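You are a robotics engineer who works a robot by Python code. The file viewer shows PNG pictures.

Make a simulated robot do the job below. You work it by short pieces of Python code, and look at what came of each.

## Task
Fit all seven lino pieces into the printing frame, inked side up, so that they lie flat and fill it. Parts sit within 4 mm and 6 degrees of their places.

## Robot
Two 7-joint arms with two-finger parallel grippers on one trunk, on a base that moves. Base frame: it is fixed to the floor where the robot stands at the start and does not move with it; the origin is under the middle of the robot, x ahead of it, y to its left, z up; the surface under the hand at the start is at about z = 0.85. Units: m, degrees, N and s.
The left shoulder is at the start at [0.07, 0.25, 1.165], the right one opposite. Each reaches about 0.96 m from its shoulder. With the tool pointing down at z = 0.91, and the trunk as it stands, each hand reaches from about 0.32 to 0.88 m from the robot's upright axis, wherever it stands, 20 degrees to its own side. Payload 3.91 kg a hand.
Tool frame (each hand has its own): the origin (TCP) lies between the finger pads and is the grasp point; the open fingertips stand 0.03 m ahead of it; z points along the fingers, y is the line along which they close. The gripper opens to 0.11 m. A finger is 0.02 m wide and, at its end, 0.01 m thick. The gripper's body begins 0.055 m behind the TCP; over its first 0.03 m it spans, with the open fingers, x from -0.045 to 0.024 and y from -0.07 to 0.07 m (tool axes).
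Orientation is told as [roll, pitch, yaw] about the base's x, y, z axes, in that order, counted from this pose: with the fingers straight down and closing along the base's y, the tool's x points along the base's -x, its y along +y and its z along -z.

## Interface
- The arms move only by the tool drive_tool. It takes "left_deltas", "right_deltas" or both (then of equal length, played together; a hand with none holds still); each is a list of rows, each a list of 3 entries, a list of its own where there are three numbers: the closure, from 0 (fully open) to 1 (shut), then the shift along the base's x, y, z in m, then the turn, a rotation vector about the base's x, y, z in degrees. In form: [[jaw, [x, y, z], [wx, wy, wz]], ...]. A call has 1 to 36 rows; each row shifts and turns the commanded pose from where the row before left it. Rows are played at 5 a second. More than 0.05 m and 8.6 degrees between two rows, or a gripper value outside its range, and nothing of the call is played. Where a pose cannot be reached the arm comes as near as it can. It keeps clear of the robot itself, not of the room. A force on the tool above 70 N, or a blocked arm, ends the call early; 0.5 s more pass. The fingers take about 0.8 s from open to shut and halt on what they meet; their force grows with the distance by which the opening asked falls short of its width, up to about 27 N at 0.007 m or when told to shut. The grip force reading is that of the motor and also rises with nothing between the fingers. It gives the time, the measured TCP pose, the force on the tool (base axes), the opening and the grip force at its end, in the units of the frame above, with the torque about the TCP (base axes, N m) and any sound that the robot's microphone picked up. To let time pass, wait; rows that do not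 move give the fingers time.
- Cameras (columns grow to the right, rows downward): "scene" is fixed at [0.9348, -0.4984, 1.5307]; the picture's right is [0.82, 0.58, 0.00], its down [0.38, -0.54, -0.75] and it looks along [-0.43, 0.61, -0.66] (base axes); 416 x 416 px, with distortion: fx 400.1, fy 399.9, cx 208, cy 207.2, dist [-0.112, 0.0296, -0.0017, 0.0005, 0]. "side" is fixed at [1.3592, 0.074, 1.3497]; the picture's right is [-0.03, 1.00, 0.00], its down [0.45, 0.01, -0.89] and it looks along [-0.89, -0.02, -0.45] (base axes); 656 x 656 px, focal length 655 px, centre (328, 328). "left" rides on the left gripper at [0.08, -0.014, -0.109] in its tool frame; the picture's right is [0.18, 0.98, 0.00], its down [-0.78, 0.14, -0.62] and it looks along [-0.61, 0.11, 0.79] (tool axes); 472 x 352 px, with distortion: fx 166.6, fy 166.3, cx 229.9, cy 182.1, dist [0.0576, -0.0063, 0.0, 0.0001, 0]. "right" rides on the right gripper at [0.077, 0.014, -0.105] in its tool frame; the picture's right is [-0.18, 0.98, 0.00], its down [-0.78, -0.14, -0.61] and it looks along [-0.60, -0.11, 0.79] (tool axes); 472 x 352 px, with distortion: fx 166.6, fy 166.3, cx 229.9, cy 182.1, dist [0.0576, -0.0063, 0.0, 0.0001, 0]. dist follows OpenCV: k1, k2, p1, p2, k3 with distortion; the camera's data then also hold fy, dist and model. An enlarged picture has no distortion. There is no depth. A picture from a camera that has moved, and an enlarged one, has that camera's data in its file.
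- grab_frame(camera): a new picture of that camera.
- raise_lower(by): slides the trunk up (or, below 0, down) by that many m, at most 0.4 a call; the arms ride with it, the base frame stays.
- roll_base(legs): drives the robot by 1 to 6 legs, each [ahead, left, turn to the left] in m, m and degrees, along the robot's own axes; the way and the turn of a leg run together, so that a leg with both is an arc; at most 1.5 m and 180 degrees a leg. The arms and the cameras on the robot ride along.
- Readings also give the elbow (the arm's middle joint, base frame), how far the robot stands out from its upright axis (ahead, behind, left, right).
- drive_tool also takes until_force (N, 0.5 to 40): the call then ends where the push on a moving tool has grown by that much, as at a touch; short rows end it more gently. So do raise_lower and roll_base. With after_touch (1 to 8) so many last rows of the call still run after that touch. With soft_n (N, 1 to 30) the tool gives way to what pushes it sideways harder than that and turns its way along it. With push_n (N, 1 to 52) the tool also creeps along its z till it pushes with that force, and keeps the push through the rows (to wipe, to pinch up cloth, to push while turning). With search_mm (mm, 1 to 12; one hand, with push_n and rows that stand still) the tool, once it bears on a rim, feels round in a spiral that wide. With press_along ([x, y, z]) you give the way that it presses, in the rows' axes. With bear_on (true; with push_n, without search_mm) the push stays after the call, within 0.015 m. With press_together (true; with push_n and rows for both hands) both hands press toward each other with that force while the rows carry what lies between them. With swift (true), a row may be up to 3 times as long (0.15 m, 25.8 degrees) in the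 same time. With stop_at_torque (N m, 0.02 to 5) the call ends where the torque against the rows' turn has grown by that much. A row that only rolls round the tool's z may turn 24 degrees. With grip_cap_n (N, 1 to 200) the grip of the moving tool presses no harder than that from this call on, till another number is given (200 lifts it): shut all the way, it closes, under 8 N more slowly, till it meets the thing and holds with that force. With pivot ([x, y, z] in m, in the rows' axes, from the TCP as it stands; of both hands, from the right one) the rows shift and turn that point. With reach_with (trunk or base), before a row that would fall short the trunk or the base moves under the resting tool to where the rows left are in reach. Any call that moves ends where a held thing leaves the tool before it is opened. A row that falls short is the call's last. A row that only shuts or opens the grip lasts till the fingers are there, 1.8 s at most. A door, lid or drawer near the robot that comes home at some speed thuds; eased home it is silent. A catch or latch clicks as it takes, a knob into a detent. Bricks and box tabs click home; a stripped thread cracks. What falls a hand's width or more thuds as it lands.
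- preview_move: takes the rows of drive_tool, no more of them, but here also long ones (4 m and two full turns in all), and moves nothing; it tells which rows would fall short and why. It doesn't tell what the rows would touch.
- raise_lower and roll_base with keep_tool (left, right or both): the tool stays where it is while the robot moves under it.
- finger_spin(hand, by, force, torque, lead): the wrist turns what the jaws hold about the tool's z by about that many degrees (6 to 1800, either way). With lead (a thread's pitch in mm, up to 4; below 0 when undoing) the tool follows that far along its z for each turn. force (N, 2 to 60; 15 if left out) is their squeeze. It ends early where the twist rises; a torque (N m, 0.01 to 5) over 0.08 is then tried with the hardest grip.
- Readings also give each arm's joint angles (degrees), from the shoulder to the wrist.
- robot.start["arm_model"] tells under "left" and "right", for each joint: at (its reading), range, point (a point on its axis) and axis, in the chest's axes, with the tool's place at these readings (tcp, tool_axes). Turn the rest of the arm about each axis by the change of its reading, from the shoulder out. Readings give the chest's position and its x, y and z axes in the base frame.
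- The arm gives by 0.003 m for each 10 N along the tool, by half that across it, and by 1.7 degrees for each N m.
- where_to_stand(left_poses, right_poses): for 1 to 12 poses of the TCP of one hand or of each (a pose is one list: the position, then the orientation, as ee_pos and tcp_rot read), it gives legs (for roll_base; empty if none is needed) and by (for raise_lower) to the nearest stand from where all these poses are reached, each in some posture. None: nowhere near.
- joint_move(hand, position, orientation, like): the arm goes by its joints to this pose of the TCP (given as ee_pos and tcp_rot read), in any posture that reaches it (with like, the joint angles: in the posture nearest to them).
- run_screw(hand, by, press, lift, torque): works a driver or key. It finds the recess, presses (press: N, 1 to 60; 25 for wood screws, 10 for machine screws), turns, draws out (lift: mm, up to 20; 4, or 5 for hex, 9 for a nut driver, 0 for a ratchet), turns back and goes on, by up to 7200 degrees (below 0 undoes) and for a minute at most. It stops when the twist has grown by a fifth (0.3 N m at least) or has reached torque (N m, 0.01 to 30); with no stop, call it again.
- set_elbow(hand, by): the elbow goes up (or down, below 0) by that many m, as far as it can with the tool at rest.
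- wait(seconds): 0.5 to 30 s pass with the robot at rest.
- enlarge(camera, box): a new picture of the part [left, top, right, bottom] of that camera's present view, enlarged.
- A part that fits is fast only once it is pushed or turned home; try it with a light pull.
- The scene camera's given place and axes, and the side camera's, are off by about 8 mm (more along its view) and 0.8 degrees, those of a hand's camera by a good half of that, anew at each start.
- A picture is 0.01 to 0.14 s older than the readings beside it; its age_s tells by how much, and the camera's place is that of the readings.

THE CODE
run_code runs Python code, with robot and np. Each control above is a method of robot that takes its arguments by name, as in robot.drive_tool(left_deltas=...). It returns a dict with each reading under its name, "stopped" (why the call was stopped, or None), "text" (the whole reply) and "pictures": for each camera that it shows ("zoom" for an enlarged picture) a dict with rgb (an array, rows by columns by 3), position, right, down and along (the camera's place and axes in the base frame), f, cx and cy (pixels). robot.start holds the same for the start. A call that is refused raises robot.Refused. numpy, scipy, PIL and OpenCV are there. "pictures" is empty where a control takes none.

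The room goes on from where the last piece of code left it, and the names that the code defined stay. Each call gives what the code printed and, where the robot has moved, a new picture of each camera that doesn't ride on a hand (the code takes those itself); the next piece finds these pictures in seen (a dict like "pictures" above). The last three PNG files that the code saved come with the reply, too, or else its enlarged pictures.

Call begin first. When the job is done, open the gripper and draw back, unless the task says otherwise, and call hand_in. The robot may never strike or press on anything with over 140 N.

Request:
begin()

```text
The code runs in /workdir/runs/start0.
clock: 0.0
left_ee_pos: [0.5564, 0.2895, 1.1669]
left_tcp_rot: [0.0, 0.2, 0.0]
left_ft_force: [-0.3, -0.8, -1.8]
left_ft_torque: [0.0, 0.01, -0.01]
left_width: 0.1097
left_gripper_force: 0.0
left_joint angles: [95.6, 50.3, -67.6, 101.1, 99.2, -115.2, 53.5]
left_elbow: [0.3414, 0.5457, 1.196]
right_ee_pos: [0.4801, -0.1434, 1.1193]
right_tcp_rot: [-0.1, 0.1, 0.0]
right_ft_force: [0.1, 0.2, 0.3]
right_ft_torque: [0.02, 0.01, 0.0]
right_width: 0.1098
right_gripper_force: 0.0
right_joint angles: [89.4, 37.2, -65.2, 115.8, -79.5, 112.0, -99.5]
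right_elbow: [0.3976, -0.4748, 1.1689]
trunk travel left (down, up): [-0.6, 0.34]
robot x, y, heading: [-0.0, 0.0003, 0.1]
stands out: [0.613, 0.29, 0.63, 0.557]
chest position: [0.0042, 0.0006, 1.1649]
chest axes: [[1.0, 0.0, -0.0039], [0.0, 1.0, -0.0005], [0.0039, 0.0005, 1.0]]
at 0 s; pictures: scene, side
```

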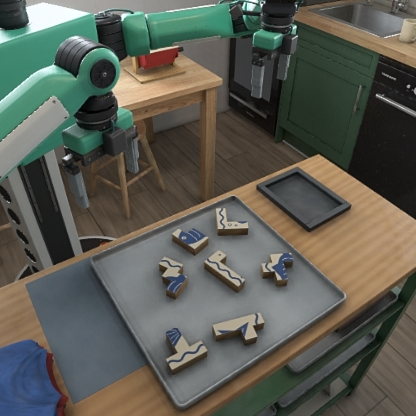

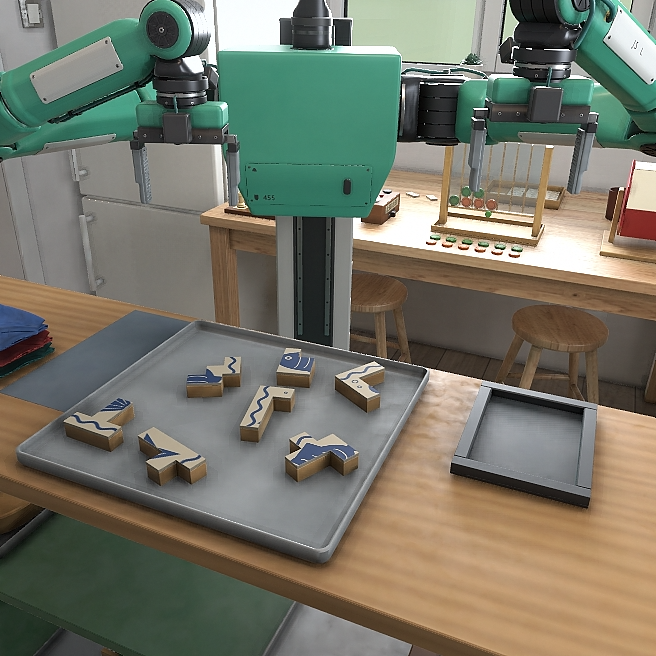

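```python
from PIL import Image
import cv2
def save(p,name,scale=1):
    im=Image.fromarray(np.asarray(p['rgb'] if isinstance(p,dict) else p).astype(np.uint8))
    if scale!=1: im=im.resize((int(im.width*scale),int(im.height*scale)),Image.LANCZOS)
    im.save(name)
print(robot.start.keys())
r=robot.enlarge(camera='side',box=[40,320,400,520]); z1=r['pictures']['zoom']; save(z1,'z1.png')
print({k:v for k,v in z1.items() if k!='rgb'}, z1['rgb'].shape)
r=robot.grab_frame(camera='left'); p=r['pictures']['left']; save(p,'l.png',2)
print({k:v for k,v in p.items() if k!='rgb'})
r=robot.grab_frame(camera='right'); p=r['pictures']['right']; save(p,'r.png',2)
print({k:v for k,v in p.items() if k!='rgb'})
print(r['text'])
print(robot.start['arm_model'])
```

```text
dict_keys(['stopped', 'text', 'clock', 'left_ee_pos', 'left_tcp_rot', 'left_ft_force', 'left_ft_torque', 'left_width', 'left_gripper_force', 'left_joint angles', 'left_elbow', 'right_ee_pos', 'right_tcp_rot', 'right_ft_force', 'right_ft_torque', 'right_width', 'right_gripper_force', 'right_joint angles', 'right_elbow', 'trunk travel left (down, up)', 'robot x, y, heading', 'stands out', 'chest position', 'chest axes', 'pictures', 'arm_model'])
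{'position': array([1.3592, 0.074 , 1.3497]), 'right': array([-0.0276,  0.9996,  0.    ]), 'down': array([ 0.4466,  0.0123, -0.8946]), 'along': array([-0.8943, -0.0247, -0.4468]), 'f': 1194.0, 'cx': 524.8, 'cy': 160.4, 'age_s': 0.051} (656, 656, 3)
{'position': array([0.476 , 0.2765, 1.276 ]), 'right': array([-1.786e-01,  9.840e-01, -2.000e-04]), 'down': array([0.7755, 0.141 , 0.6155]), 'along': array([ 0.6056,  0.1098, -0.7881]), 'f': 166.6, 'cx': 229.9, 'cy': 182.1, 'fy': 166.3, 'dist': array([ 0.0576, -0.0063,  0.    ,  0.0001,  0.    ]), 'model': 'radial', 'age_s': 0.025}
{'position': array([ 0.4024, -0.1287,  1.2238]), 'right': array([ 0.1785,  0.9839, -0.0013]), 'down': array([ 0.775 , -0.1397,  0.6165]), 'along': array([ 0.6063, -0.111 , -0.7874]), 'f': 166.6, 'cx': 229.9, 'cy': 182.1, 'fy': 166.3, 'dist': array([ 0.0576, -0.0063,  0.    ,  0.0001,  0.    ]), 'model': 'radial', 'age_s': 0.032}
taken
{'left': {'at': [95.56, 50.35, -67.62, 101.07, 99.19, -115.24, 53.49], 'range': [[-66.0, 170.0], [-23.0, 147.0], [-147.0, 147.0], [2.0, 144.0], [-164.0, 164.0], [-115.0, 115.0], [-172.0, 172.0]], 'point': [[0.0654, 0.1739, 0.0007], [0.0654, 0.2495, 0.0007], [0.1416, 0.3419, 0.0085], [0.3328, 0.5456, 0.0356], [0.4112, 0.4724, 0.0895], [0.5459, 0.2894, 0.1975], [0.5463, 0.2895, 0.1425]], 'axis': [[0.0, -1.0, -0.0005], [-0.1008, -0.0005, 0.9949], [-0.6349, -0.7699, -0.0647], [0.3849, -0.2426, -0.8905], [-0.5355, 0.7271, -0.4296], [-0.8035, -0.5952, -0.0058], [-0.0067, -0.0006, 1.0]], 'slides': [False, False, False, False, False, False, False], 'tcp': [0.5472, 0.2895, 0.0075], 'tool_axes': [[-1.0, -0.0002, -0.0067], [-0.0003, 1.0, 0.0006], [0.0067, 0.0006, -1.0]]}, 'right': {'at': [89.38, 37.22, -65.24, 115.79, -79.5, 112.04, -99.49], 'range': [[-66.0, 170.0], [-23.0, 147.0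], [-147.0, 147.0], [2.0, 144.0], [-164.0, 164.0], [-115.0, 115.0], [-172.0, 172.0]], 'point': [[0.0654, -0.1749, 0.0005], [0.0654, -0.2505, 0.0005], [0.161, -0.3231, -0.0002], [0.395, -0.478, 0.0065], [0.432, -0.3744, 0.0546], [0.4699, -0.1444, 0.1493], [0.4702, -0.1444, 0.0943]], 'axis': [[0.0, -1.0, -0.0005], [-0.0069, 0.0005, -1.0], [0.7963, -0.6048, -0.0057], [-0.247, -0.3339, 0.9097], [0.1506, 0.9141, 0.3764], [-0.9862, 0.1653, -0.0069], [0.007, 0.0001, -1.0]], 'slides': [False, False, False, False, False, False, False], 'tcp': [0.4712, -0.1444, -0.0407], 'tool_axes': [[-1.0, 0.0004, -0.007], [0.0004, 1.0, 0.0001], [0.007, 0.0001, -1.0]]}}
at 0 s; pictures: z1.png, l.png, r.png
```

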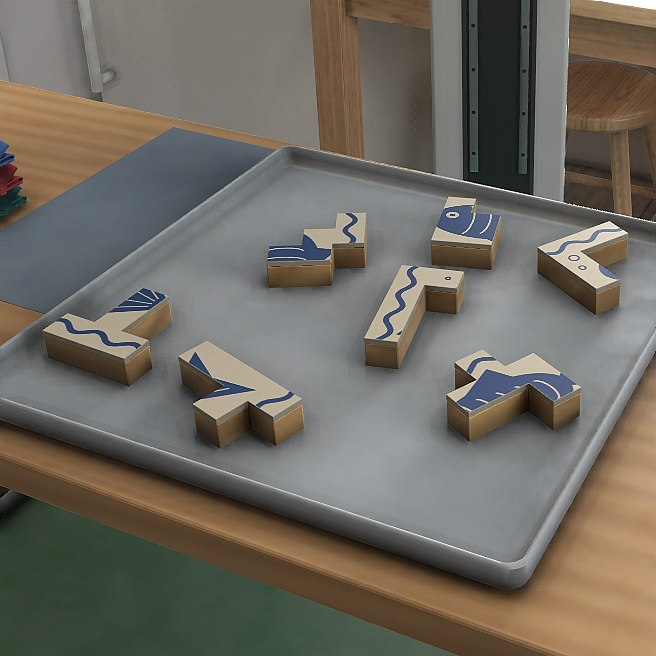

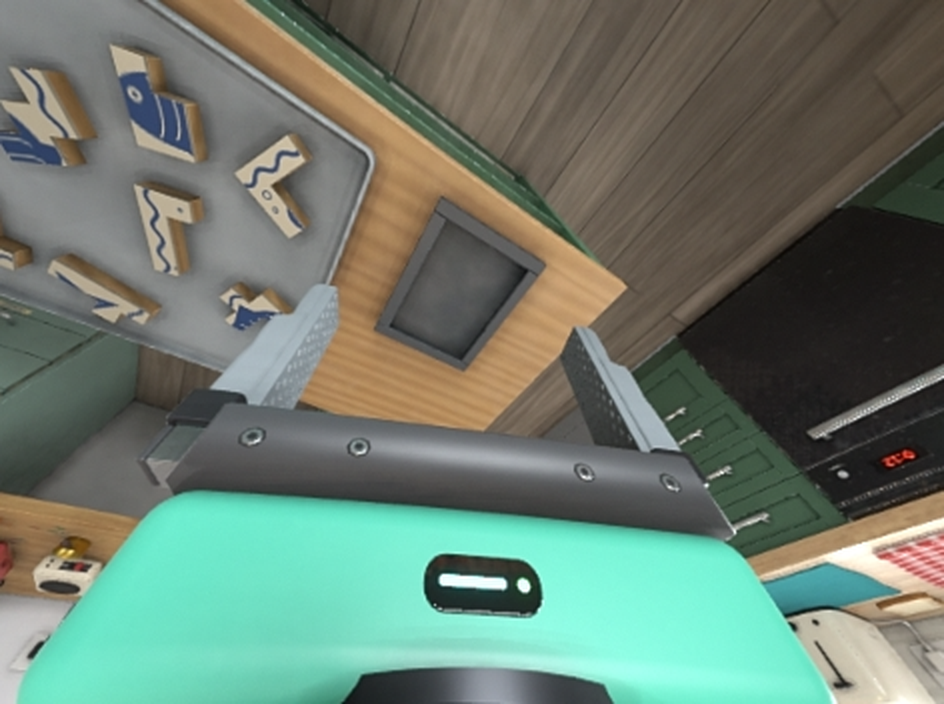

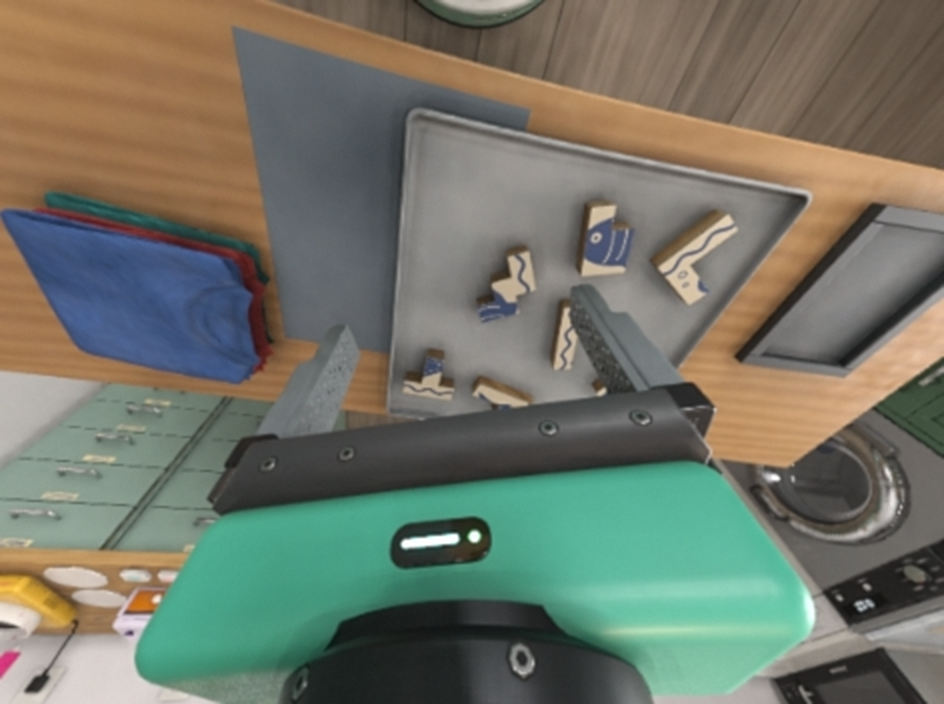

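```python
def cam(p):
    R=np.array([p['right'],p['down'],p['along']],float)
    U,_,Vt=np.linalg.svd(R); R=U@Vt
    K=np.array([[p['f'],0,p['cx']],[0,p.get('fy',p['f']),p['cy']],[0,0,1.]])
    d=np.array(p.get('dist',np.zeros(5)),float)
    return R,np.array(p['position'],float),K,d
def proj(p,X):
    R,t,K,d=cam(p); X=np.asarray(X,float); sh=X.shape[:-1]
    Y=(X.reshape(-1,3)-t)@R.T
    x=Y[:,0]/Y[:,2]; y=Y[:,1]/Y[:,2]; r2=x*x+y*y
    k=1+d[0]*r2+d[1]*r2*r2+d[4]*r2**3
    xd=x*k+2*d[2]*x*y+d[3]*(r2+2*x*x); yd=y*k+d[2]*(r2+2*y*y)+2*d[3]*x*y
    uv=np.stack([K[0,0]*xd+K[0,2],K[1,1]*yd+K[1,2]],-1)
    uv[(Y[:,2]<=0)|(r2>5)]=-1e4
    return uv.reshape(sh+(2,))
def ray(p,uv):
    R,t,K,d=cam(p); uv=np.asarray(uv,float).reshape(-1,1,2)
    n=cv2.undistortPointsIter(uv,K,d,None,None,(3,100,1e-9)).reshape(-1,2)
    v=np.c_[n,np.ones(len(n))]@R
    return t,v/np.linalg.norm(v,axis=1,keepdims=True)
def hit(p,uv,z):
    t,v=ray(p,uv); return t+v*((z-t[2])/v[:,2])[:,None]
def ortho(p,z,x0,x1,y0,y1,res=0.0005):
    # up = +x, left = +y
    xs=np.arange(x1,x0,-res); ys=np.arange(y1,y0,-res)
    X,Y=np.meshgrid(xs,ys,indexing='ij')
    uv=proj(p,np.stack([X,Y,np.full_like(X,z)],-1)).astype(np.float32)
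    return cv2.remap(np.asarray(p['rgb']).astype(np.uint8),uv[...,0],uv[...,1],cv2.INTER_CUBIC)
def grid(im,x0,x1,y0,y1,res=0.0005,step=0.05):
    im=im.copy()
    for x in np.arange(np.ceil(x0/step)*step,x1,step):
        r=int(round((x1-x)/res)); cv2.line(im,(0,r),(12,r),(255,0,0),1); cv2.putText(im,'%.2f'%x,(14,r+4),0,0.4,(255,0,0),1)
    for y in np.arange(np.ceil(y0/step)*step,y1,step):
        c=int(round((y1-y)/res)); cv2.line(im,(c,0),(c,12),(255,0,0),1); cv2.putText(im,'%.2f'%y,(c-14,24),0,0.4,(255,0,0),1)
    return im
B=(0.35,0.85,-0.3,0.4)
z2=robot.enlarge(camera='side',box=[420,350,620,550])['pictures']['zoom']; save(z2,'z2.png')
z3=robot.enlarge(camera='scene',box=[130,180,360,410])['pictures']['zoom']
save(grid(ortho(z1,0.875,*B,res=0.0007),*B,res=0.0007),'o1.png')
save(grid(ortho(z3,0.875,*B,res=0.0007),*B,res=0.0007),'o3.png')
```

```text
at 0 s; pictures: z2.png, o1.png, o3.png
```

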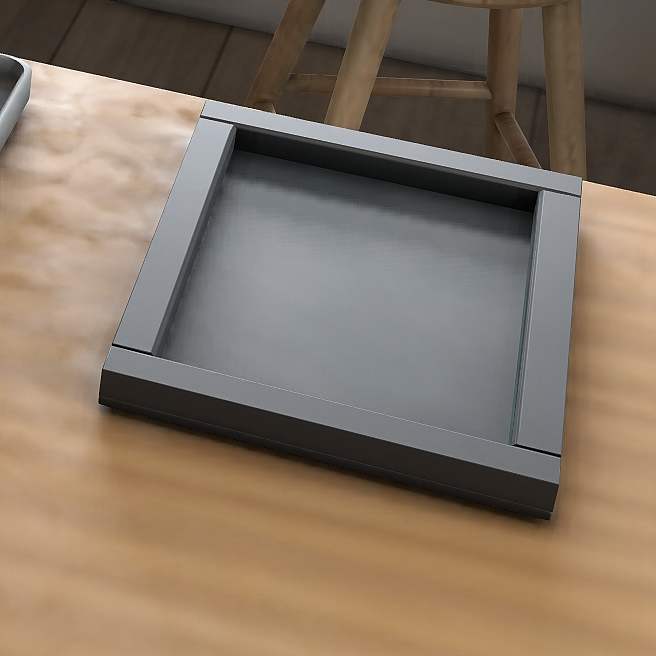

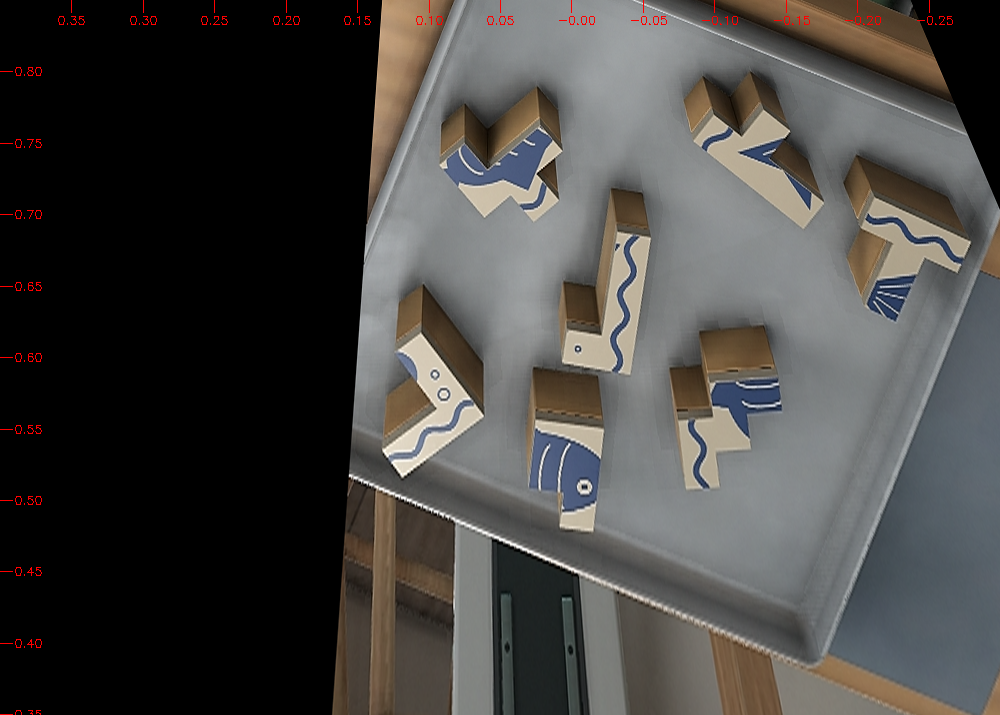

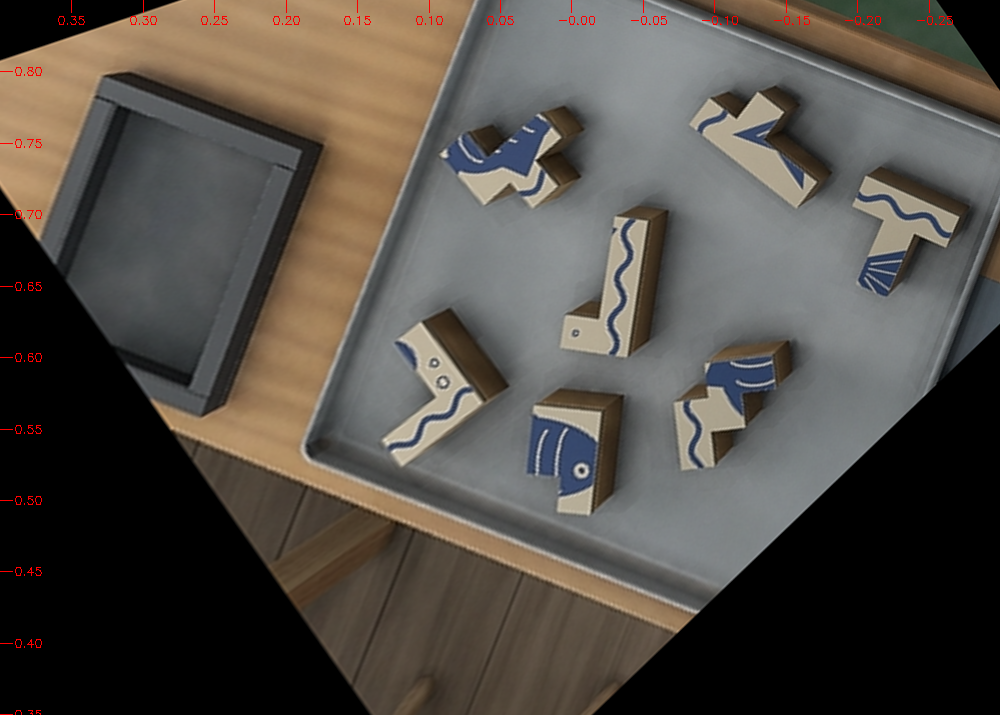

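```python
SH={'L':['.X','.X','.X','XX'],'P':['XX','XX','.X'],'W':['.XX','XX.','X..'],'T':['XXX','.X.','.X.'],'V':['..X','..X','XXX'],'Y':['.X..','XXXX'],'F':['X..','XXX','.X.']}
ARR={k:np.array([[c=='X' for c in r] for r in v]) for k,v in SH.items()}
def solve(H,W):
    sols=[]; G=np.full((H,W),'.')
    def rec(left,pl):
        e=np.argwhere(G=='.')
        if len(e)==0: sols.append((G.copy(),dict(pl))); return
        r,c=e[0]
        for k in left:
            for q in range(4):
                A=np.rot90(ARR[k],q); cells=np.argwhere(A); off=np.array([r,c])-cells[0]; cc=cells+off
                if cc.min()<0 or cc[:,0].max()>=H or cc[:,1].max()>=W: continue
                if (G[cc[:,0],cc[:,1]]!='.').any(): continue
                G[cc[:,0],cc[:,1]]=k; pl[k]=(q,tuple(off))
                rec([x for x in left if x!=k],pl)
                G[cc[:,0],cc[:,1]]='.'; del pl[k]
    rec(list(SH),{})
    return sols
sols=solve(7,5)
for G,pl in sols:
    print('\n'.join(''.join(r) for r in G),pl,'\n')
za=robot.enlarge(camera='side',box=[170,335,400,450])['pictures']['zoom']
zb=robot.enlarge(camera='side',box=[50,380,220,500])['pictures']['zoom']
```

```text
LLVVV
LPPPV
LPPFV
LWWFF
WWFFT
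WYTTT
YYYYT {'L': (2, (np.int64(0), np.int64(0))), 'V': (1, (np.int64(0), np.int64(2))), 'P': (1, (np.int64(1), np.int64(1))), 'F': (1, (np.int64(2), np.int64(2))), 'W': (0, (np.int64(3), np.int64(0))), 'T': (3, (np.int64(4), np.int64(2))), 'Y': (0, (np.int64(5), np.int64(0)))} 

TYYYY
TTTYW
TFFWW
FFWWL
VFPPL
VPPPL
VVVLL {'T': (1, (np.int64(0), np.int64(0))), 'Y': (2, (np.int64(0), np.int64(1))), 'W': (2, (np.int64(1), np.int64(2))), 'F': (3, (np.int64(2), np.int64(0))), 'L': (0, (np.int64(3), np.int64(3))), 'V': (3, (np.int64(4), np.int64(0))), 'P': (3, (np.int64(4), np.int64(1)))}
at 0 s; pictures: 007_zoom.png, 008_zoom.png
```

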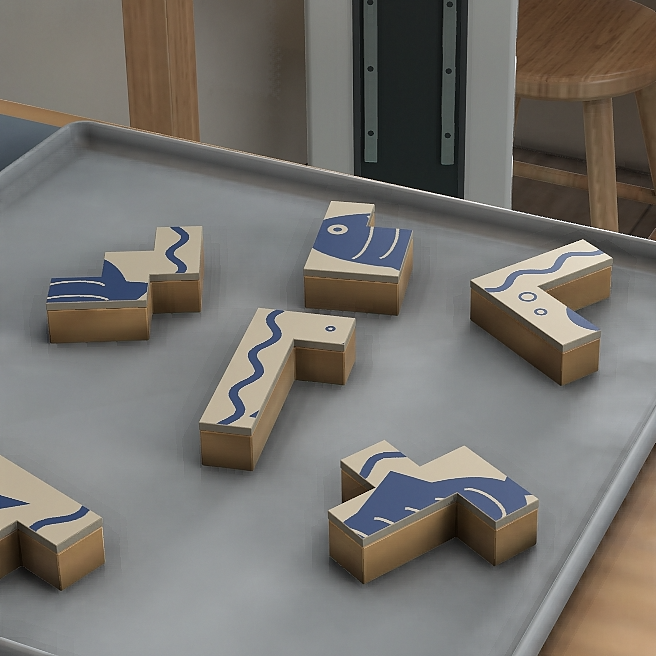

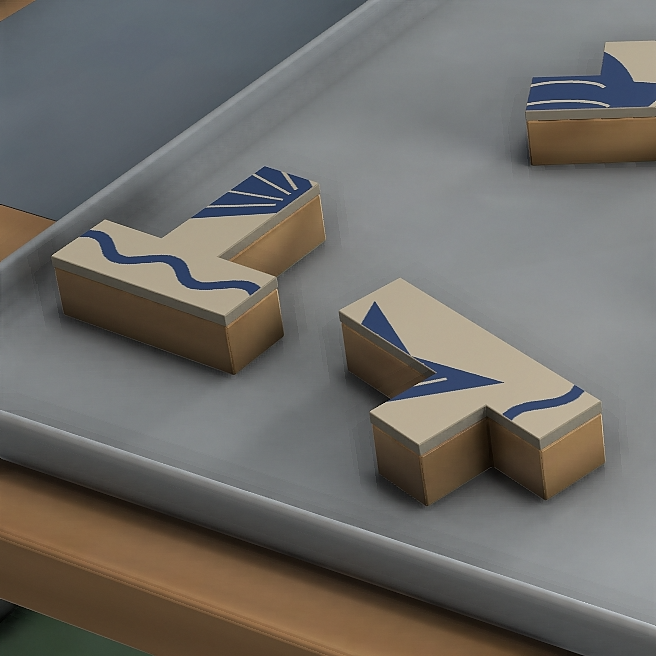

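```python
from scipy.spatial.transform import Rotation as Rot
R0=np.diag([-1.,1,-1])
def Rof(rpy): return Rot.from_euler('xyz',rpy,degrees=True).as_matrix()@R0
ST={'r':robot.start}
JAW={'left':0.0,'right':0.0}
def pose(h='left'):
    r=ST['r']; return np.array(r[h+'_ee_pos'],float),np.array(r[h+'_tcp_rot'],float)
def rows_to(pos,rpy,h='left',jaw=None,step=0.03,astep=7.0,frm=None):
    p0,e0=pose(h) if frm is None else frm
    d=np.array(pos,float)-p0
    w=Rot.from_matrix(Rof(rpy)@Rof(e0).T).as_rotvec(degrees=True)
    n=int(max(1,np.ceil(np.linalg.norm(d)/step),np.ceil(np.linalg.norm(w)/astep)))
    j=JAW[h] if jaw is None else jaw
    return [[j,(d/n).tolist(),(w/n).tolist()] for _ in range(n)]
def drive(rows,h='left',**kw):
    r=None
    for i in range(0,len(rows),36):
        r=robot.drive_tool(**{h+'_deltas':rows[i:i+36]},**kw); ST['r']=r
        JAW[h]=rows[i:i+36][-1][0]
        if r['stopped']: print('STOPPED:',r['stopped']); break
    return r
def show(h='left'):
    r=ST['r']; print('t',r['clock'],'pos',r[h+'_ee_pos'],'rot',r[h+'_tcp_rot'],'F',r[h+'_ft_force'],'T',r[h+'_ft_torque'],'w',r[h+'_width'],'g',r[h+'_gripper_force'],'q',r[h+'_joint angles'])
def move(pos,rpy,h='left',jaw=None,step=0.03,astep=7.0,**kw):
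    return drive(rows_to(pos,rpy,h,jaw,step,astep),h,**kw)
pv=robot.preview_move(right_deltas=rows_to([0.36,-0.48,1.15],[0,0,-30],'right')); print(pv['text'])
r=move([0.36,-0.48,1.15],[0,0,-30],'right'); show('right'); print(r['text'])
print(r.keys(), r['pictures'].keys())
for tgt,yaw in [([0.69,-0.24,0.89],0),([0.69,-0.24,0.89],-25),([0.69,-0.24,0.89],65),([0.74,-0.13,0.89],-37),([0.68,0.28,0.89],-23),([0.68,0.28,0.89],67),([0.68,0.28,0.89],-113)]:
    pv=robot.preview_move(left_deltas=rows_to(tgt,[0,0,yaw],step=0.05,astep=8.5)); print(tgt,yaw,pv['text'])
```

```text
every row is in reach
t 4.6 pos [0.359, -0.4811, 1.1532] rot [0.2, 0.0, -29.9] F [0.0, 0.0, 0.0] T [0.01, 0.01, 0.0] w 0.1098 g 0.0 q [100.5, 92.4, -70.0, 122.7, -72.7, 115.2, -115.9]
clock: 4.6
left_ee_pos: [0.5566, 0.2895, 1.1671]
left_tcp_rot: [0.0, 0.2, 0.0]
left_ft_force: [-0.9, 0.1, 0.3]
left_ft_torque: [-0.03, -0.01, 0.0]
left_width: 0.1097
left_gripper_force: 0.0
left_joint angles: [94.7, 50.5, -67.7, 101.4, 98.7, -114.7, 53.3]
left_elbow: [0.3365, 0.5446, 1.2029]
right_ee_pos: [0.359, -0.4811, 1.1532]
right_tcp_rot: [0.2, 0.0, -29.9]
right_ft_force: [0.0, 0.0, 0.0]
right_ft_torque: [0.01, 0.01, 0.0]
right_width: 0.1098
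right_gripper_force: 0.0
right_joint angles: [100.5, 92.4, -70.0, 122.7, -72.7, 115.2, -115.9]
right_elbow: [0.071, -0.6507, 1.1804]
right joints allow a turn about the tool's z of: [280.0, -50.0]
trunk travel left (down, up): [-0.6, 0.34]
robot x, y, heading: [-0.0, 0.0003, 0.1]
stands out: [0.613, 0.29, 0.629, 0.723]
chest position: [0.003, -0.0015, 1.1718]
chest axes: [[1.0, 0.0, -0.0028], [0.0, 1.0, 0.0006], [0.0028, -0.0006, 1.0]]
dict_keys(['stopped', 'text', 'clock', 'left_ee_pos', 'left_tcp_rot', 'left_ft_force', 'left_ft_torque', 'left_width', 'left_gripper_force', 'left_joint angles', 'left_elbow', 'right_ee_pos', 'right_tcp_rot', 'right_ft_force', 'right_ft_torque', 'right_width', 'right_gripper_force', 'right_joint angles', 'right_elbow', "right joints allow a turn about the tool's z of", 'trunk travel left (down, up)', 'robot x, y, heading', 'stands out', 'chest position', 'chest axes', 'pictures']) dict_keys([])
[0.69, -0.24, 0.89] 0 left hand would fall short: row 13 (row 13: joint 2 at its end (1 is at the shoulder); short by 0.046 m and 0.0 degrees; no clear posture reaches the last pose from here; it does with the base 0.071 m ahead and -0.071 to the left; it does with the tool turned by [-21.0, -21.0, 0.0] degrees about the base axes; with reach_with the robot looks for a place from which the rows are in reach)
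[0.69, -0.24, 0.89] -25 left hand would fall short: row 13 (row 13: joint 2 at its end (1 is at the shoulder); short by 0.046 m and 2.0 degrees; no clear posture reaches the last pose from here; it does with the base 0.071 m ahead and -0.071 to the left; it does with the tool turned by [-13.0, -27.0, 0.0] degrees about the base axes; with reach_with the robot looks for a place from which the rows are in reach)
[0.69, -0.24, 0.89] 65 left hand would fall short: row 13 (row 13: joint 2 at its end (1 is at the shoulder); short by 0.047 m and 5.0 degrees; no clear posture reaches the last pose from here; it does with the base 0.071 m ahead and -0.071 to the left; it does with the tool turned by [-13.0, -27.0, 0.0] degrees about the base axes; with reach_with the robot looks for a place from which the rows are in reach)
[0.74, -0.13, 0.89] -37 left hand would fall short: row 11 (row 11: joint 2 at its end (1 is at the shoulder); short by 0.004 m and 0.0 degrees; the last pose is in reach with the trunk moved by -0.05 m; with reach_with the robot looks for a place from which the rows are in reach)
[0.68, 0.28, 0.89] -23 every row is in reach
[0.68, 0.28, 0.89] 67 every row is in reach
[0.68, 0.28, 0.89] -113 every row is in reach
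at 5 s; pictures: scene, side
```

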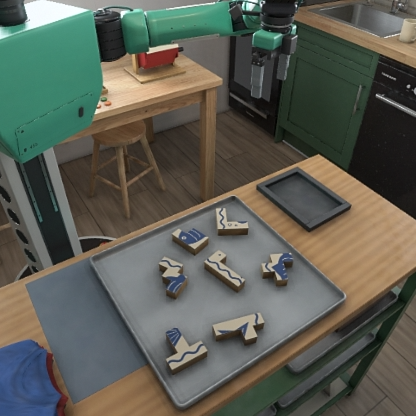

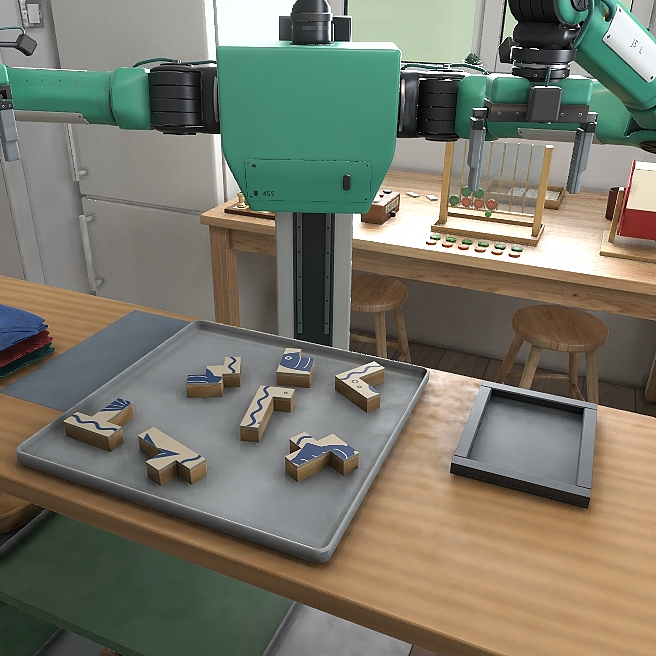

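```python
r=robot.roll_base(legs=[[0,0,-17]]); ST['r']=r; print(r['text'])
for tgt,yaw in [([0.69,-0.24,0.89],-25),([0.69,-0.24,0.89],65),([0.74,-0.13,0.89],-37),([0.53,0.0,0.89],0),([0.68,0.28,0.89],-23),([0.68,0.28,0.89],67),([0.68,0.28,0.89],-113),([0.76,0.32,0.89],-113),([0.76,0.32,0.89],67),([0.76,0.32,0.99],-23)]:
    pv=robot.preview_move(left_deltas=rows_to(tgt,[0,0,yaw],step=0.05,astep=8.5)); print(tgt,yaw,pv['text'])
```

```text
clock: 6.1
left_ee_pos: [0.616, 0.1166, 1.1682]
left_tcp_rot: [0.1, 0.2, -16.8]
left_ft_force: [0.3, 0.9, 0.9]
left_ft_torque: [-0.06, 0.04, -0.02]
left_width: 0.1097
left_gripper_force: 0.1
left_joint angles: [94.7, 50.5, -67.7, 101.3, 98.6, -114.7, 53.3]
left_elbow: [0.4789, 0.4262, 1.1976]
right_ee_pos: [0.2058, -0.5625, 1.153]
right_tcp_rot: [0.2, 0.0, -46.7]
right_ft_force: [0.3, 0.7, -0.1]
right_ft_torque: [0.0, 0.02, -0.01]
right_width: 0.1098
right_gripper_force: 0.0
right_joint angles: [100.5, 92.4, -70.0, 122.7, -72.7, 115.2, -115.9]
right_elbow: [-0.121, -0.6445, 1.1794]
trunk travel left (down, up): [-0.607, 0.333]
robot x, y, heading: [-0.0024, 0.0014, -16.8]
stands out: [0.614, 0.29, 0.63, 0.722]
chest position: [0.0031, -0.0018, 1.1718]
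chest axes: [[0.9572, -0.2895, -0.003], [0.2895, 0.9572, 0.0], [0.0029, -0.0009, 1.0]]
[0.69, -0.24, 0.89] -25 every row is in reach
[0.69, -0.24, 0.89] 65 every row is in reach
[0.74, -0.13, 0.89] -37 every row is in reach
[0.53, 0.0, 0.89] 0 every row is in reach
[0.68, 0.28, 0.89] -23 every row is in reach
[0.68, 0.28, 0.89] 67 every row is in reach
[0.68, 0.28, 0.89] -113 every row is in reach
[0.76, 0.32, 0.89] -113 every row is in reach
[0.76, 0.32, 0.89] 67 every row is in reach
[0.76, 0.32, 0.99] -23 every row is in reach
at 6 s; pictures: scene, side
```

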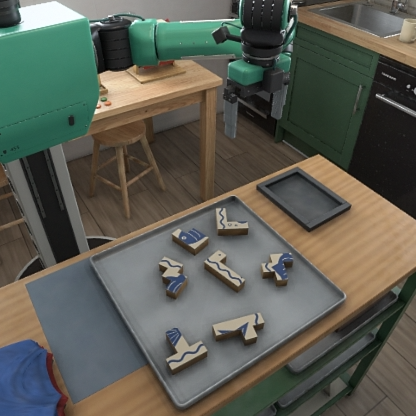

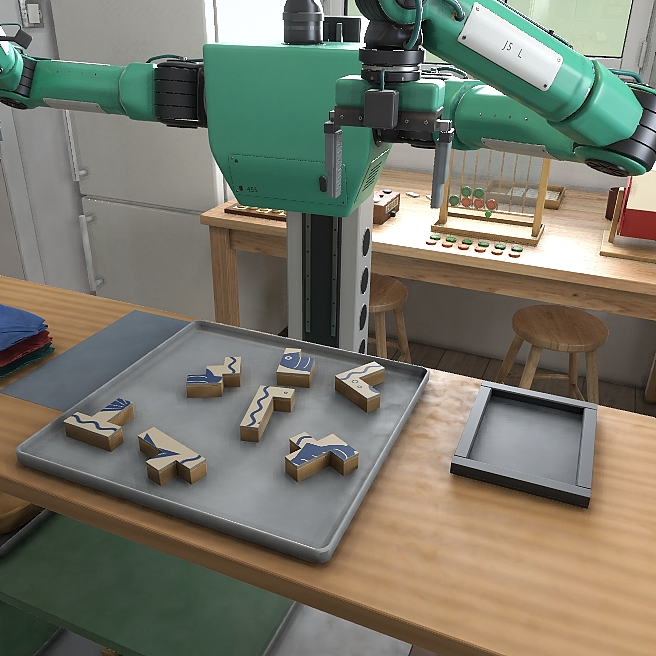

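```python
VIEWS=[]
def snap(tag,box=(100,20,360,280),keep=True):
    r=robot.enlarge(camera='left',box=list(box)); p=dict(r['pictures']['zoom'])
    p['tcp'],p['rpy']=pose(); p['tag']=tag
    if keep: VIEWS.append(p)
    return p
r=move([0.66,-0.02,0.95],[0,0,-17]); show(); print(r['text'])
r=robot.wait(seconds=0.5); ST['r']=r; show()
p=snap('L0'); save(p,'a.png'); print({k:v for k,v in p.items() if k!='rgb'},p['rgb'].shape)
q=robot.grab_frame(camera='left')['pictures']['left']; save(q,'b.png',2); print({k:v for k,v in q.items() if k!='rgb'})
```

```text
t 8.4 pos [0.6614, -0.0207, 0.9517] rot [0.1, 0.1, -16.7] F [-0.1, 0.4, -0.3] T [0.01, -0.01, 0.02] w 0.1097 g 0.0 q [85.1, 35.1, -87.5, 90.2, 85.9, -89.6, 55.0]
clock: 8.4
left_ee_pos: [0.6614, -0.0207, 0.9517]
left_tcp_rot: [0.1, 0.1, -16.7]
left_ft_force: [-0.1, 0.4, -0.3]
left_ft_torque: [0.01, -0.01, 0.02]
left_width: 0.1097
left_gripper_force: 0.0
left_joint angles: [85.1, 35.1, -87.5, 90.2, 85.9, -89.6, 55.0]
left_elbow: [0.5216, 0.3261, 1.1487]
right_ee_pos: [0.2053, -0.563, 1.1528]
right_tcp_rot: [0.2, 0.0, -46.7]
right_ft_force: [-1.0, 0.0, 0.4]
right_ft_torque: [-0.02, 0.02, -0.03]
right_width: 0.1098
right_gripper_force: 0.1
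right_joint angles: [100.0, 92.7, -70.0, 123.1, -73.0, 114.7, -116.0]
right_elbow: [-0.1242, -0.6419, 1.1835]
left joints allow a turn about the tool's z of: [220.0, -120.0]
trunk travel left (down, up): [-0.607, 0.333]
robot x, y, heading: [-0.0024, 0.0013, -16.8]
stands out: [0.693, 0.29, 0.537, 0.723]
chest position: [0.0031, -0.002, 1.1752]
chest axes: [[0.9574, -0.2886, -0.0029], [0.2886, 0.9574, 0.0009], [0.0025, -0.0017, 1.0]]
t 8.9 pos [0.6615, -0.0208, 0.951] rot [0.1, 0.0, -16.8] F [-0.2, 0.7, 0.2] T [-0.02, -0.02, 0.02] w 0.1097 g 0.0 q [85.0, 35.1, -87.5, 90.2, 85.9, -89.5, 55.1]
{'position': array([ 0.5796, -0.0112,  1.0598]), 'right': array([1.124e-01, 9.937e-01, 7.000e-04]), 'down': array([ 0.784 , -0.0892,  0.6144]), 'along': array([ 0.6106, -0.0685, -0.789 ]), 'f': 232.3, 'cx': 235.8, 'cy': 216.4, 'age_s': 0.028, 'tcp': array([ 0.6615, -0.0208,  0.951 ]), 'rpy': array([  0.1,   0. , -16.8]), 'tag': 'L0'} (351, 472, 3)
{'position': array([ 0.5796, -0.0112,  1.0598]), 'right': array([1.124e-01, 9.937e-01, 7.000e-04]), 'down': array([ 0.784 , -0.0892,  0.6144]), 'along': array([ 0.6106, -0.0685, -0.789 ]), 'f': 166.6, 'cx': 229.9, 'cy': 182.1, 'fy': 166.3, 'dist': array([ 0.0576, -0.0063,  0.    ,  0.0001,  0.    ]), 'model': 'radial', 'age_s': 0.028}
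at 9 s; pictures: scene, side, a.png, b.png
```

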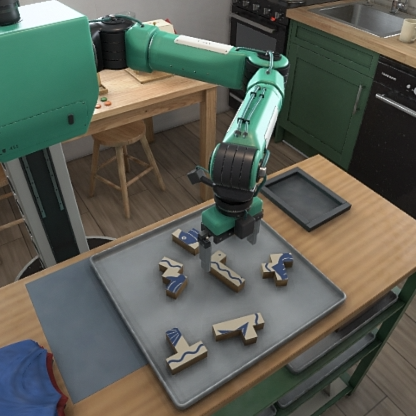

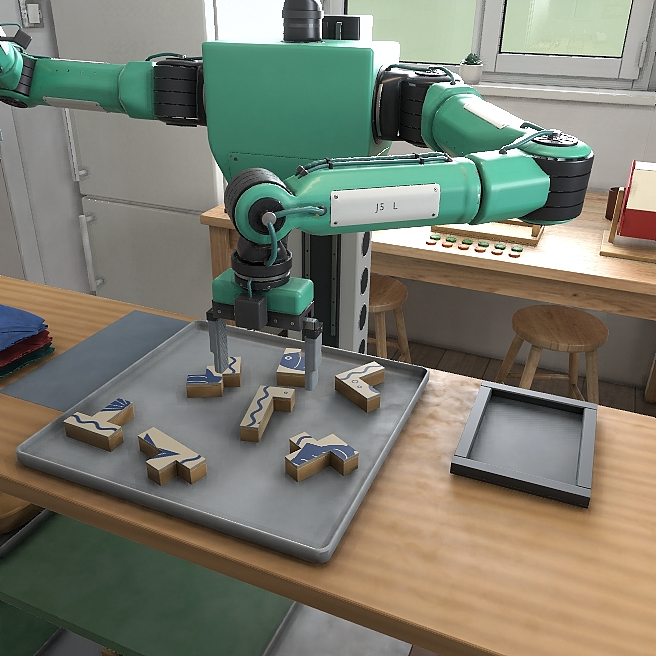

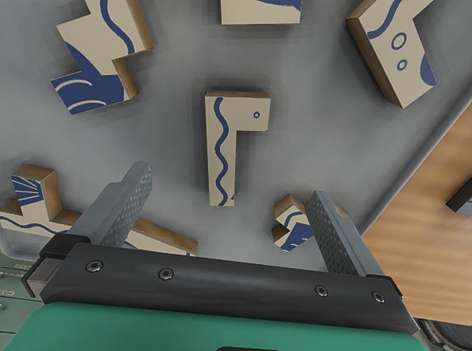

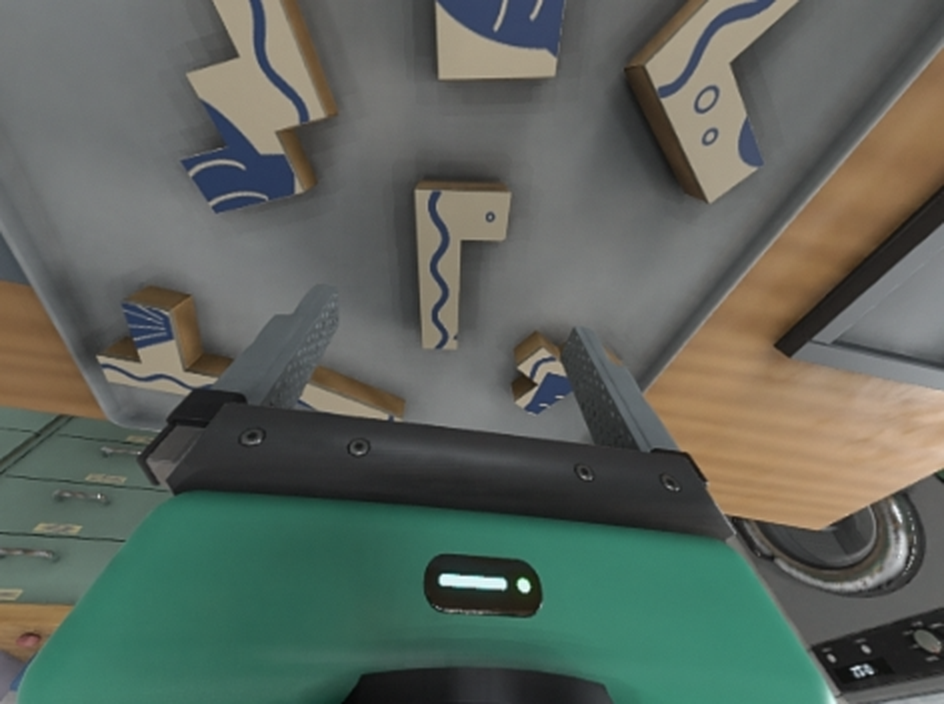

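```python
import time
def outline(A):
    # local frame: x=up(-row), y=left(-col), cell units, origin = top-left corner of the array; CCW polygon
    E={}
    for r,c in np.argwhere(A):
        def o(rr,cc): return 0<=rr<A.shape[0] and 0<=cc<A.shape[1] and A[rr,cc]
        if not o(r-1,c): E[(r,c+1)]=(r,c)
        if not o(r,c-1): E[(r,c)]=(r+1,c)
        if not o(r+1,c): E[(r+1,c)]=(r+1,c+1)
        if not o(r,c+1): E[(r+1,c+1)]=(r,c+1)
    s=min(E); P=[s]; 
    while E[P[-1]]!=s: P.append(E[P[-1]])
    P=np.array(P,float); keep=[i for i in range(len(P)) if abs(np.cross(np.r_[P[i]-P[i-1],0],np.r_[P[(i+1)%len(P)]-P[i],0])[2])>0]
    return -P[keep]
CEN={k:-(np.argwhere(A).mean(0)+0.5) for k,A in ARR.items()}
OUT={k:outline(A)-CEN[k] for k,A in ARR.items()}
def rot2(a): a=np.radians(a); return np.array([[np.cos(a),-np.sin(a)],[np.sin(a),np.cos(a)]])
def poly(k,cell,inset):
    P=OUT[k]*cell; n=len(P); Q=[]
    for i in range(n):
        a=P[i]-P[i-1]; b=P[(i+1)%n]-P[i]; a/=np.linalg.norm(a); b/=np.linalg.norm(b)
        Q.append(P[i]+inset*(np.array([-a[1],a[0]])+np.array([-b[1],b[0]])))
    return np.array(Q)
GEO={'cell':0.024,'inset':0.0005,'ztop':0.875}
def wpoly(k,ps,z=None,cell=None,inset=None):
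    P=poly(k,GEO['cell'] if cell is None else cell,GEO['inset'] if inset is None else inset)@rot2(ps[2]).T+np.array(ps[:2])
    return np.c_[P,np.full(len(P),GEO['ztop'] if z is None else z)]
def px2w(c,r): return [0.85-r*0.0007,0.4-c*0.0007]
PS={'L':px2w(613,300)+[-5],'P':px2w(570,450)+[-3],'W':px2w(722,408)+[4],'T':px2w(900,222)+[-25],'V':px2w(442,392)+[37],'Y':px2w(758,145)+[-37],'F':px2w(502,162)+[42]}
def overlay(p,polys,scale=2,col=(255,0,0)):
    im=cv2.resize(np.asarray(p['rgb']).astype(np.uint8),None,fx=scale,fy=scale,interpolation=cv2.INTER_CUBIC)
    for P in polys:
        uv=(proj(p,P)+0.5)*scale-0.5
        if np.abs(uv).max()<9000: cv2.polylines(im,[np.round(uv*16).astype(np.int32)],True,col,1,cv2.LINE_AA,4)
    return im
save(overlay(p,[wpoly(k,v) for k,v in PS.items()]),'a.png')
def handcam():
    t,e=pose(); R=Rof(e)
    Rc=np.array([[0.1786,0.984,0.0],[-0.7775,0.141,-0.6128],[-0.603,0.1098,0.790]])
    return {'position':t+R@np.array([0.08,-0.014,-0.109]),'right':R@Rc[0],'down':R@Rc[1],'along':R@Rc[2],'f':166.6,'fy':166.3,'cx':229.9,'cy':182.1,'dist':np.array([0.0576,-0.0063,0,0.0001,0])}
def zoom_on(P,tag,m=8):
    uv=proj(handcam(),P); lo=uv.min(0)-m; hi=uv.max(0)+m
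    if lo[0]<0 or lo[1]<0 or hi[0]>471 or hi[1]>351: 
        lo=np.clip(lo,0,[471,351]); hi=np.clip(hi,0,[471,351])
    if (hi-lo).min()<15: return None
    return snap(tag,[int(lo[0]),int(lo[1]),int(hi[0]),int(hi[1])],keep=False)
t0=time.time(); zl=zoom_on(wpoly('L',PS['L']),'L'); print(time.time()-t0); save(overlay(zl,[]),'b.png'); print({k:v for k,v in zl.items() if k!='rgb'})
R=Rof(p['rpy']); print(R.T@(p['position']-p['tcp']), np.array([p['right'],p['down'],p['along']])@R)
```

```text
1.4076848030090332
{'position': array([ 0.5796, -0.0112,  1.0598]), 'right': array([1.124e-01, 9.937e-01, 7.000e-04]), 'down': array([ 0.784 , -0.0892,  0.6144]), 'along': array([ 0.6106, -0.0685, -0.789 ]), 'f': 575.8, 'cx': 256.1, 'cy': 382.1, 'age_s': 0.028, 'tcp': array([ 0.6615, -0.0208,  0.951 ]), 'rpy': array([  0.1,   0. , -16.8]), 'tag': 'L'}
[ 0.08117917 -0.01429152 -0.10882511] [[ 0.17960819  0.98377528  0.00101701]
 [-0.77632012  0.14228014 -0.61415261]
 [-0.60433796  0.1095292   0.78919237]]
at 9 s; pictures: a.png, b.png
```

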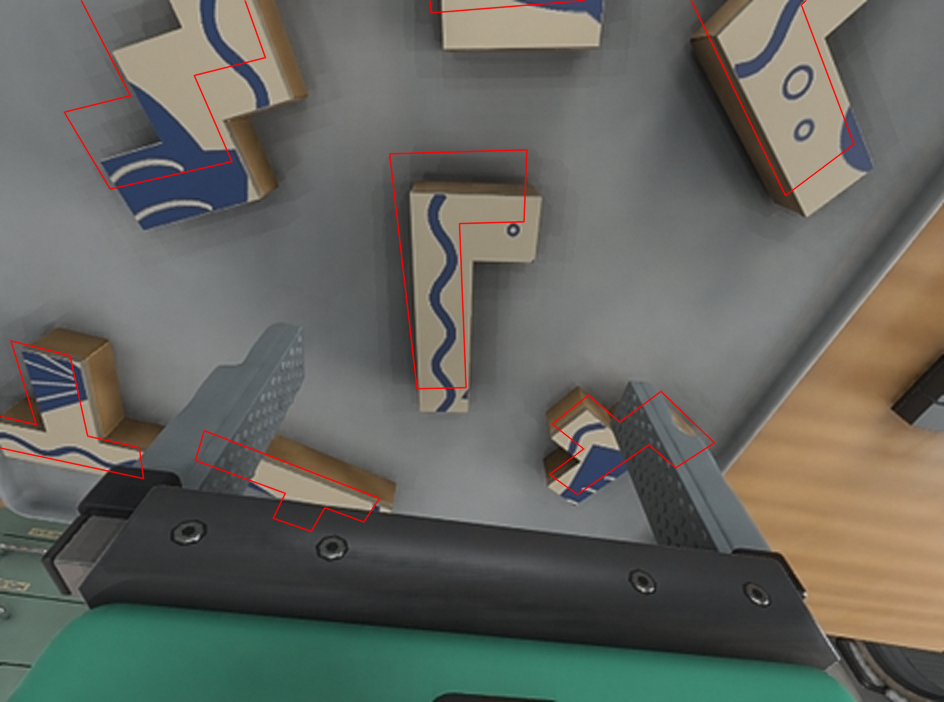

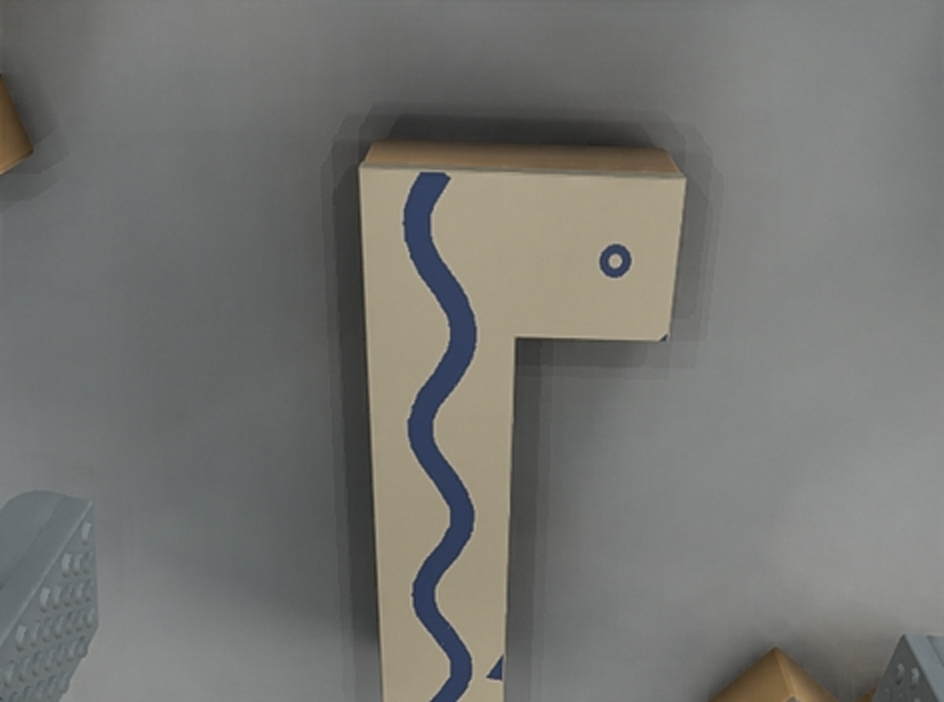

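```python
for k in PS: PS[k][0]+=0.010; PS[k][1]+=0.004
def settle(): 
    ST['r']=robot.wait(seconds=0.6)
CAL=[]
def collect(name,keys):
    settle()
    ov=snap(name,(60,0,400,250),keep=False); 
    ent={'name':name,'ov':ov,'z':{}}
    for k in keys:
        P=wpoly(k,PS[k]); uv=proj(handcam(),P)
        if uv[:,1].min()>200 or uv[:,1].max()<20 or uv[:,0].max()<30 or uv[:,0].min()>440: continue
        z=zoom_on(P,k,m=12)
        if z is not None: ent['z'][k]=z
    CAL.append(ent); print(name,list(ent['z'])); show()
    return ent
collect('c0',PS)
move([0.63,-0.03,0.99],[0,0,-17]); collect('c1',PS)
move([0.66,-0.02,0.96],[0,0,-100]); collect('c2',PS)
move([0.66,-0.02,0.96],[0,0,-17]);move([0.66,-0.03,0.96],[0,0,70]); collect('c3',PS)
ims=[overlay(e['ov'],[wpoly(k,v) for k,v in PS.items()],1) for e in CAL]
save(np.vstack([np.hstack(ims[:2]),np.hstack(ims[2:4])]),'a.png')
print(ST['r']['text'])
```

```text
c0 ['L', 'P', 'W', 'T', 'V', 'Y', 'F']
t 9.5 pos [0.6615, -0.0207, 0.9511] rot [0.1, 0.0, -16.8] F [0.9, 0.3, -0.2] T [-0.01, 0.02, 0.01] w 0.1097 g 0.1 q [85.0, 35.1, -87.5, 90.2, 85.9, -89.5, 55.1]
c1 ['L', 'P', 'W', 'T', 'V', 'Y', 'F']
t 11.6 pos [0.6272, -0.0304, 0.9912] rot [-0.2, -0.2, -17.3] F [-0.6, -0.5, -0.5] T [0.03, 0.01, 0.03] w 0.1097 g 0.0 q [87.4, 35.5, -85.4, 96.3, 88.1, -92.9, 60.1]
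c2 ['L', 'P', 'W', 'V', 'Y', 'F']
t 15.1 pos [0.6611, -0.0185, 0.9597] rot [-0.1, 0.3, -99.9] F [-0.4, 0.2, -0.3] T [0.02, 0.0, 0.0] w 0.1097 g 0.0 q [87.1, 35.5, -89.1, 90.8, 87.5, -89.4, -27.8]
c3 ['L', 'P', 'W', 'V', 'Y', 'F']
t 21.5 pos [0.6603, -0.0323, 0.9612] rot [-0.2, -0.5, 69.7] F [0.8, 0.0, -0.7] T [-0.03, 0.01, -0.01] w 0.1097 g 0.0 q [84.2, 33.6, -84.3, 89.8, 84.5, -92.5, 142.4]
clock: 21.5
left_ee_pos: [0.6603, -0.0323, 0.9612]
left_tcp_rot: [-0.2, -0.5, 69.7]
left_ft_force: [0.8, 0.0, -0.7]
left_mean force: [0.0, -0.07, 0.11]
left_ft_torque: [-0.03, 0.01, -0.01]
left_width: 0.1097
left_gripper_force: 0.0
left_joint angles: [84.2, 33.6, -84.3, 89.8, 84.5, -92.5, 142.4]
left_elbow: [0.524, 0.316, 1.1389]
right_ee_pos: [0.2062, -0.5642, 1.1522]
right_tcp_rot: [0.2, 0.1, -46.7]
right_ft_force: [-0.1, -1.1, 1.0]
right_mean force: [-0.1, 0.2, -0.06]
right_ft_torque: [-0.03, -0.01, -0.01]
right_width: 0.1098
right_gripper_force: 0.1
right_joint angles: [100.6, 92.4, -70.0, 122.8, -72.7, 115.3, -115.9]
right_elbow: [-0.1203, -0.6439, 1.1805]
trunk travel left (down, up): [-0.607, 0.333]
robot x, y, heading: [-0.0023, 0.0013, -16.8]
stands out: [0.712, 0.29, 0.529, 0.723]
chest position: [0.0031, -0.0024, 1.1708]
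chest axes: [[0.9574, -0.2887, -0.0032], [0.2887, 0.9574, 0.0011], [0.0028, -0.002, 1.0]]
at 21 s; pictures: scene, side, a.png
```

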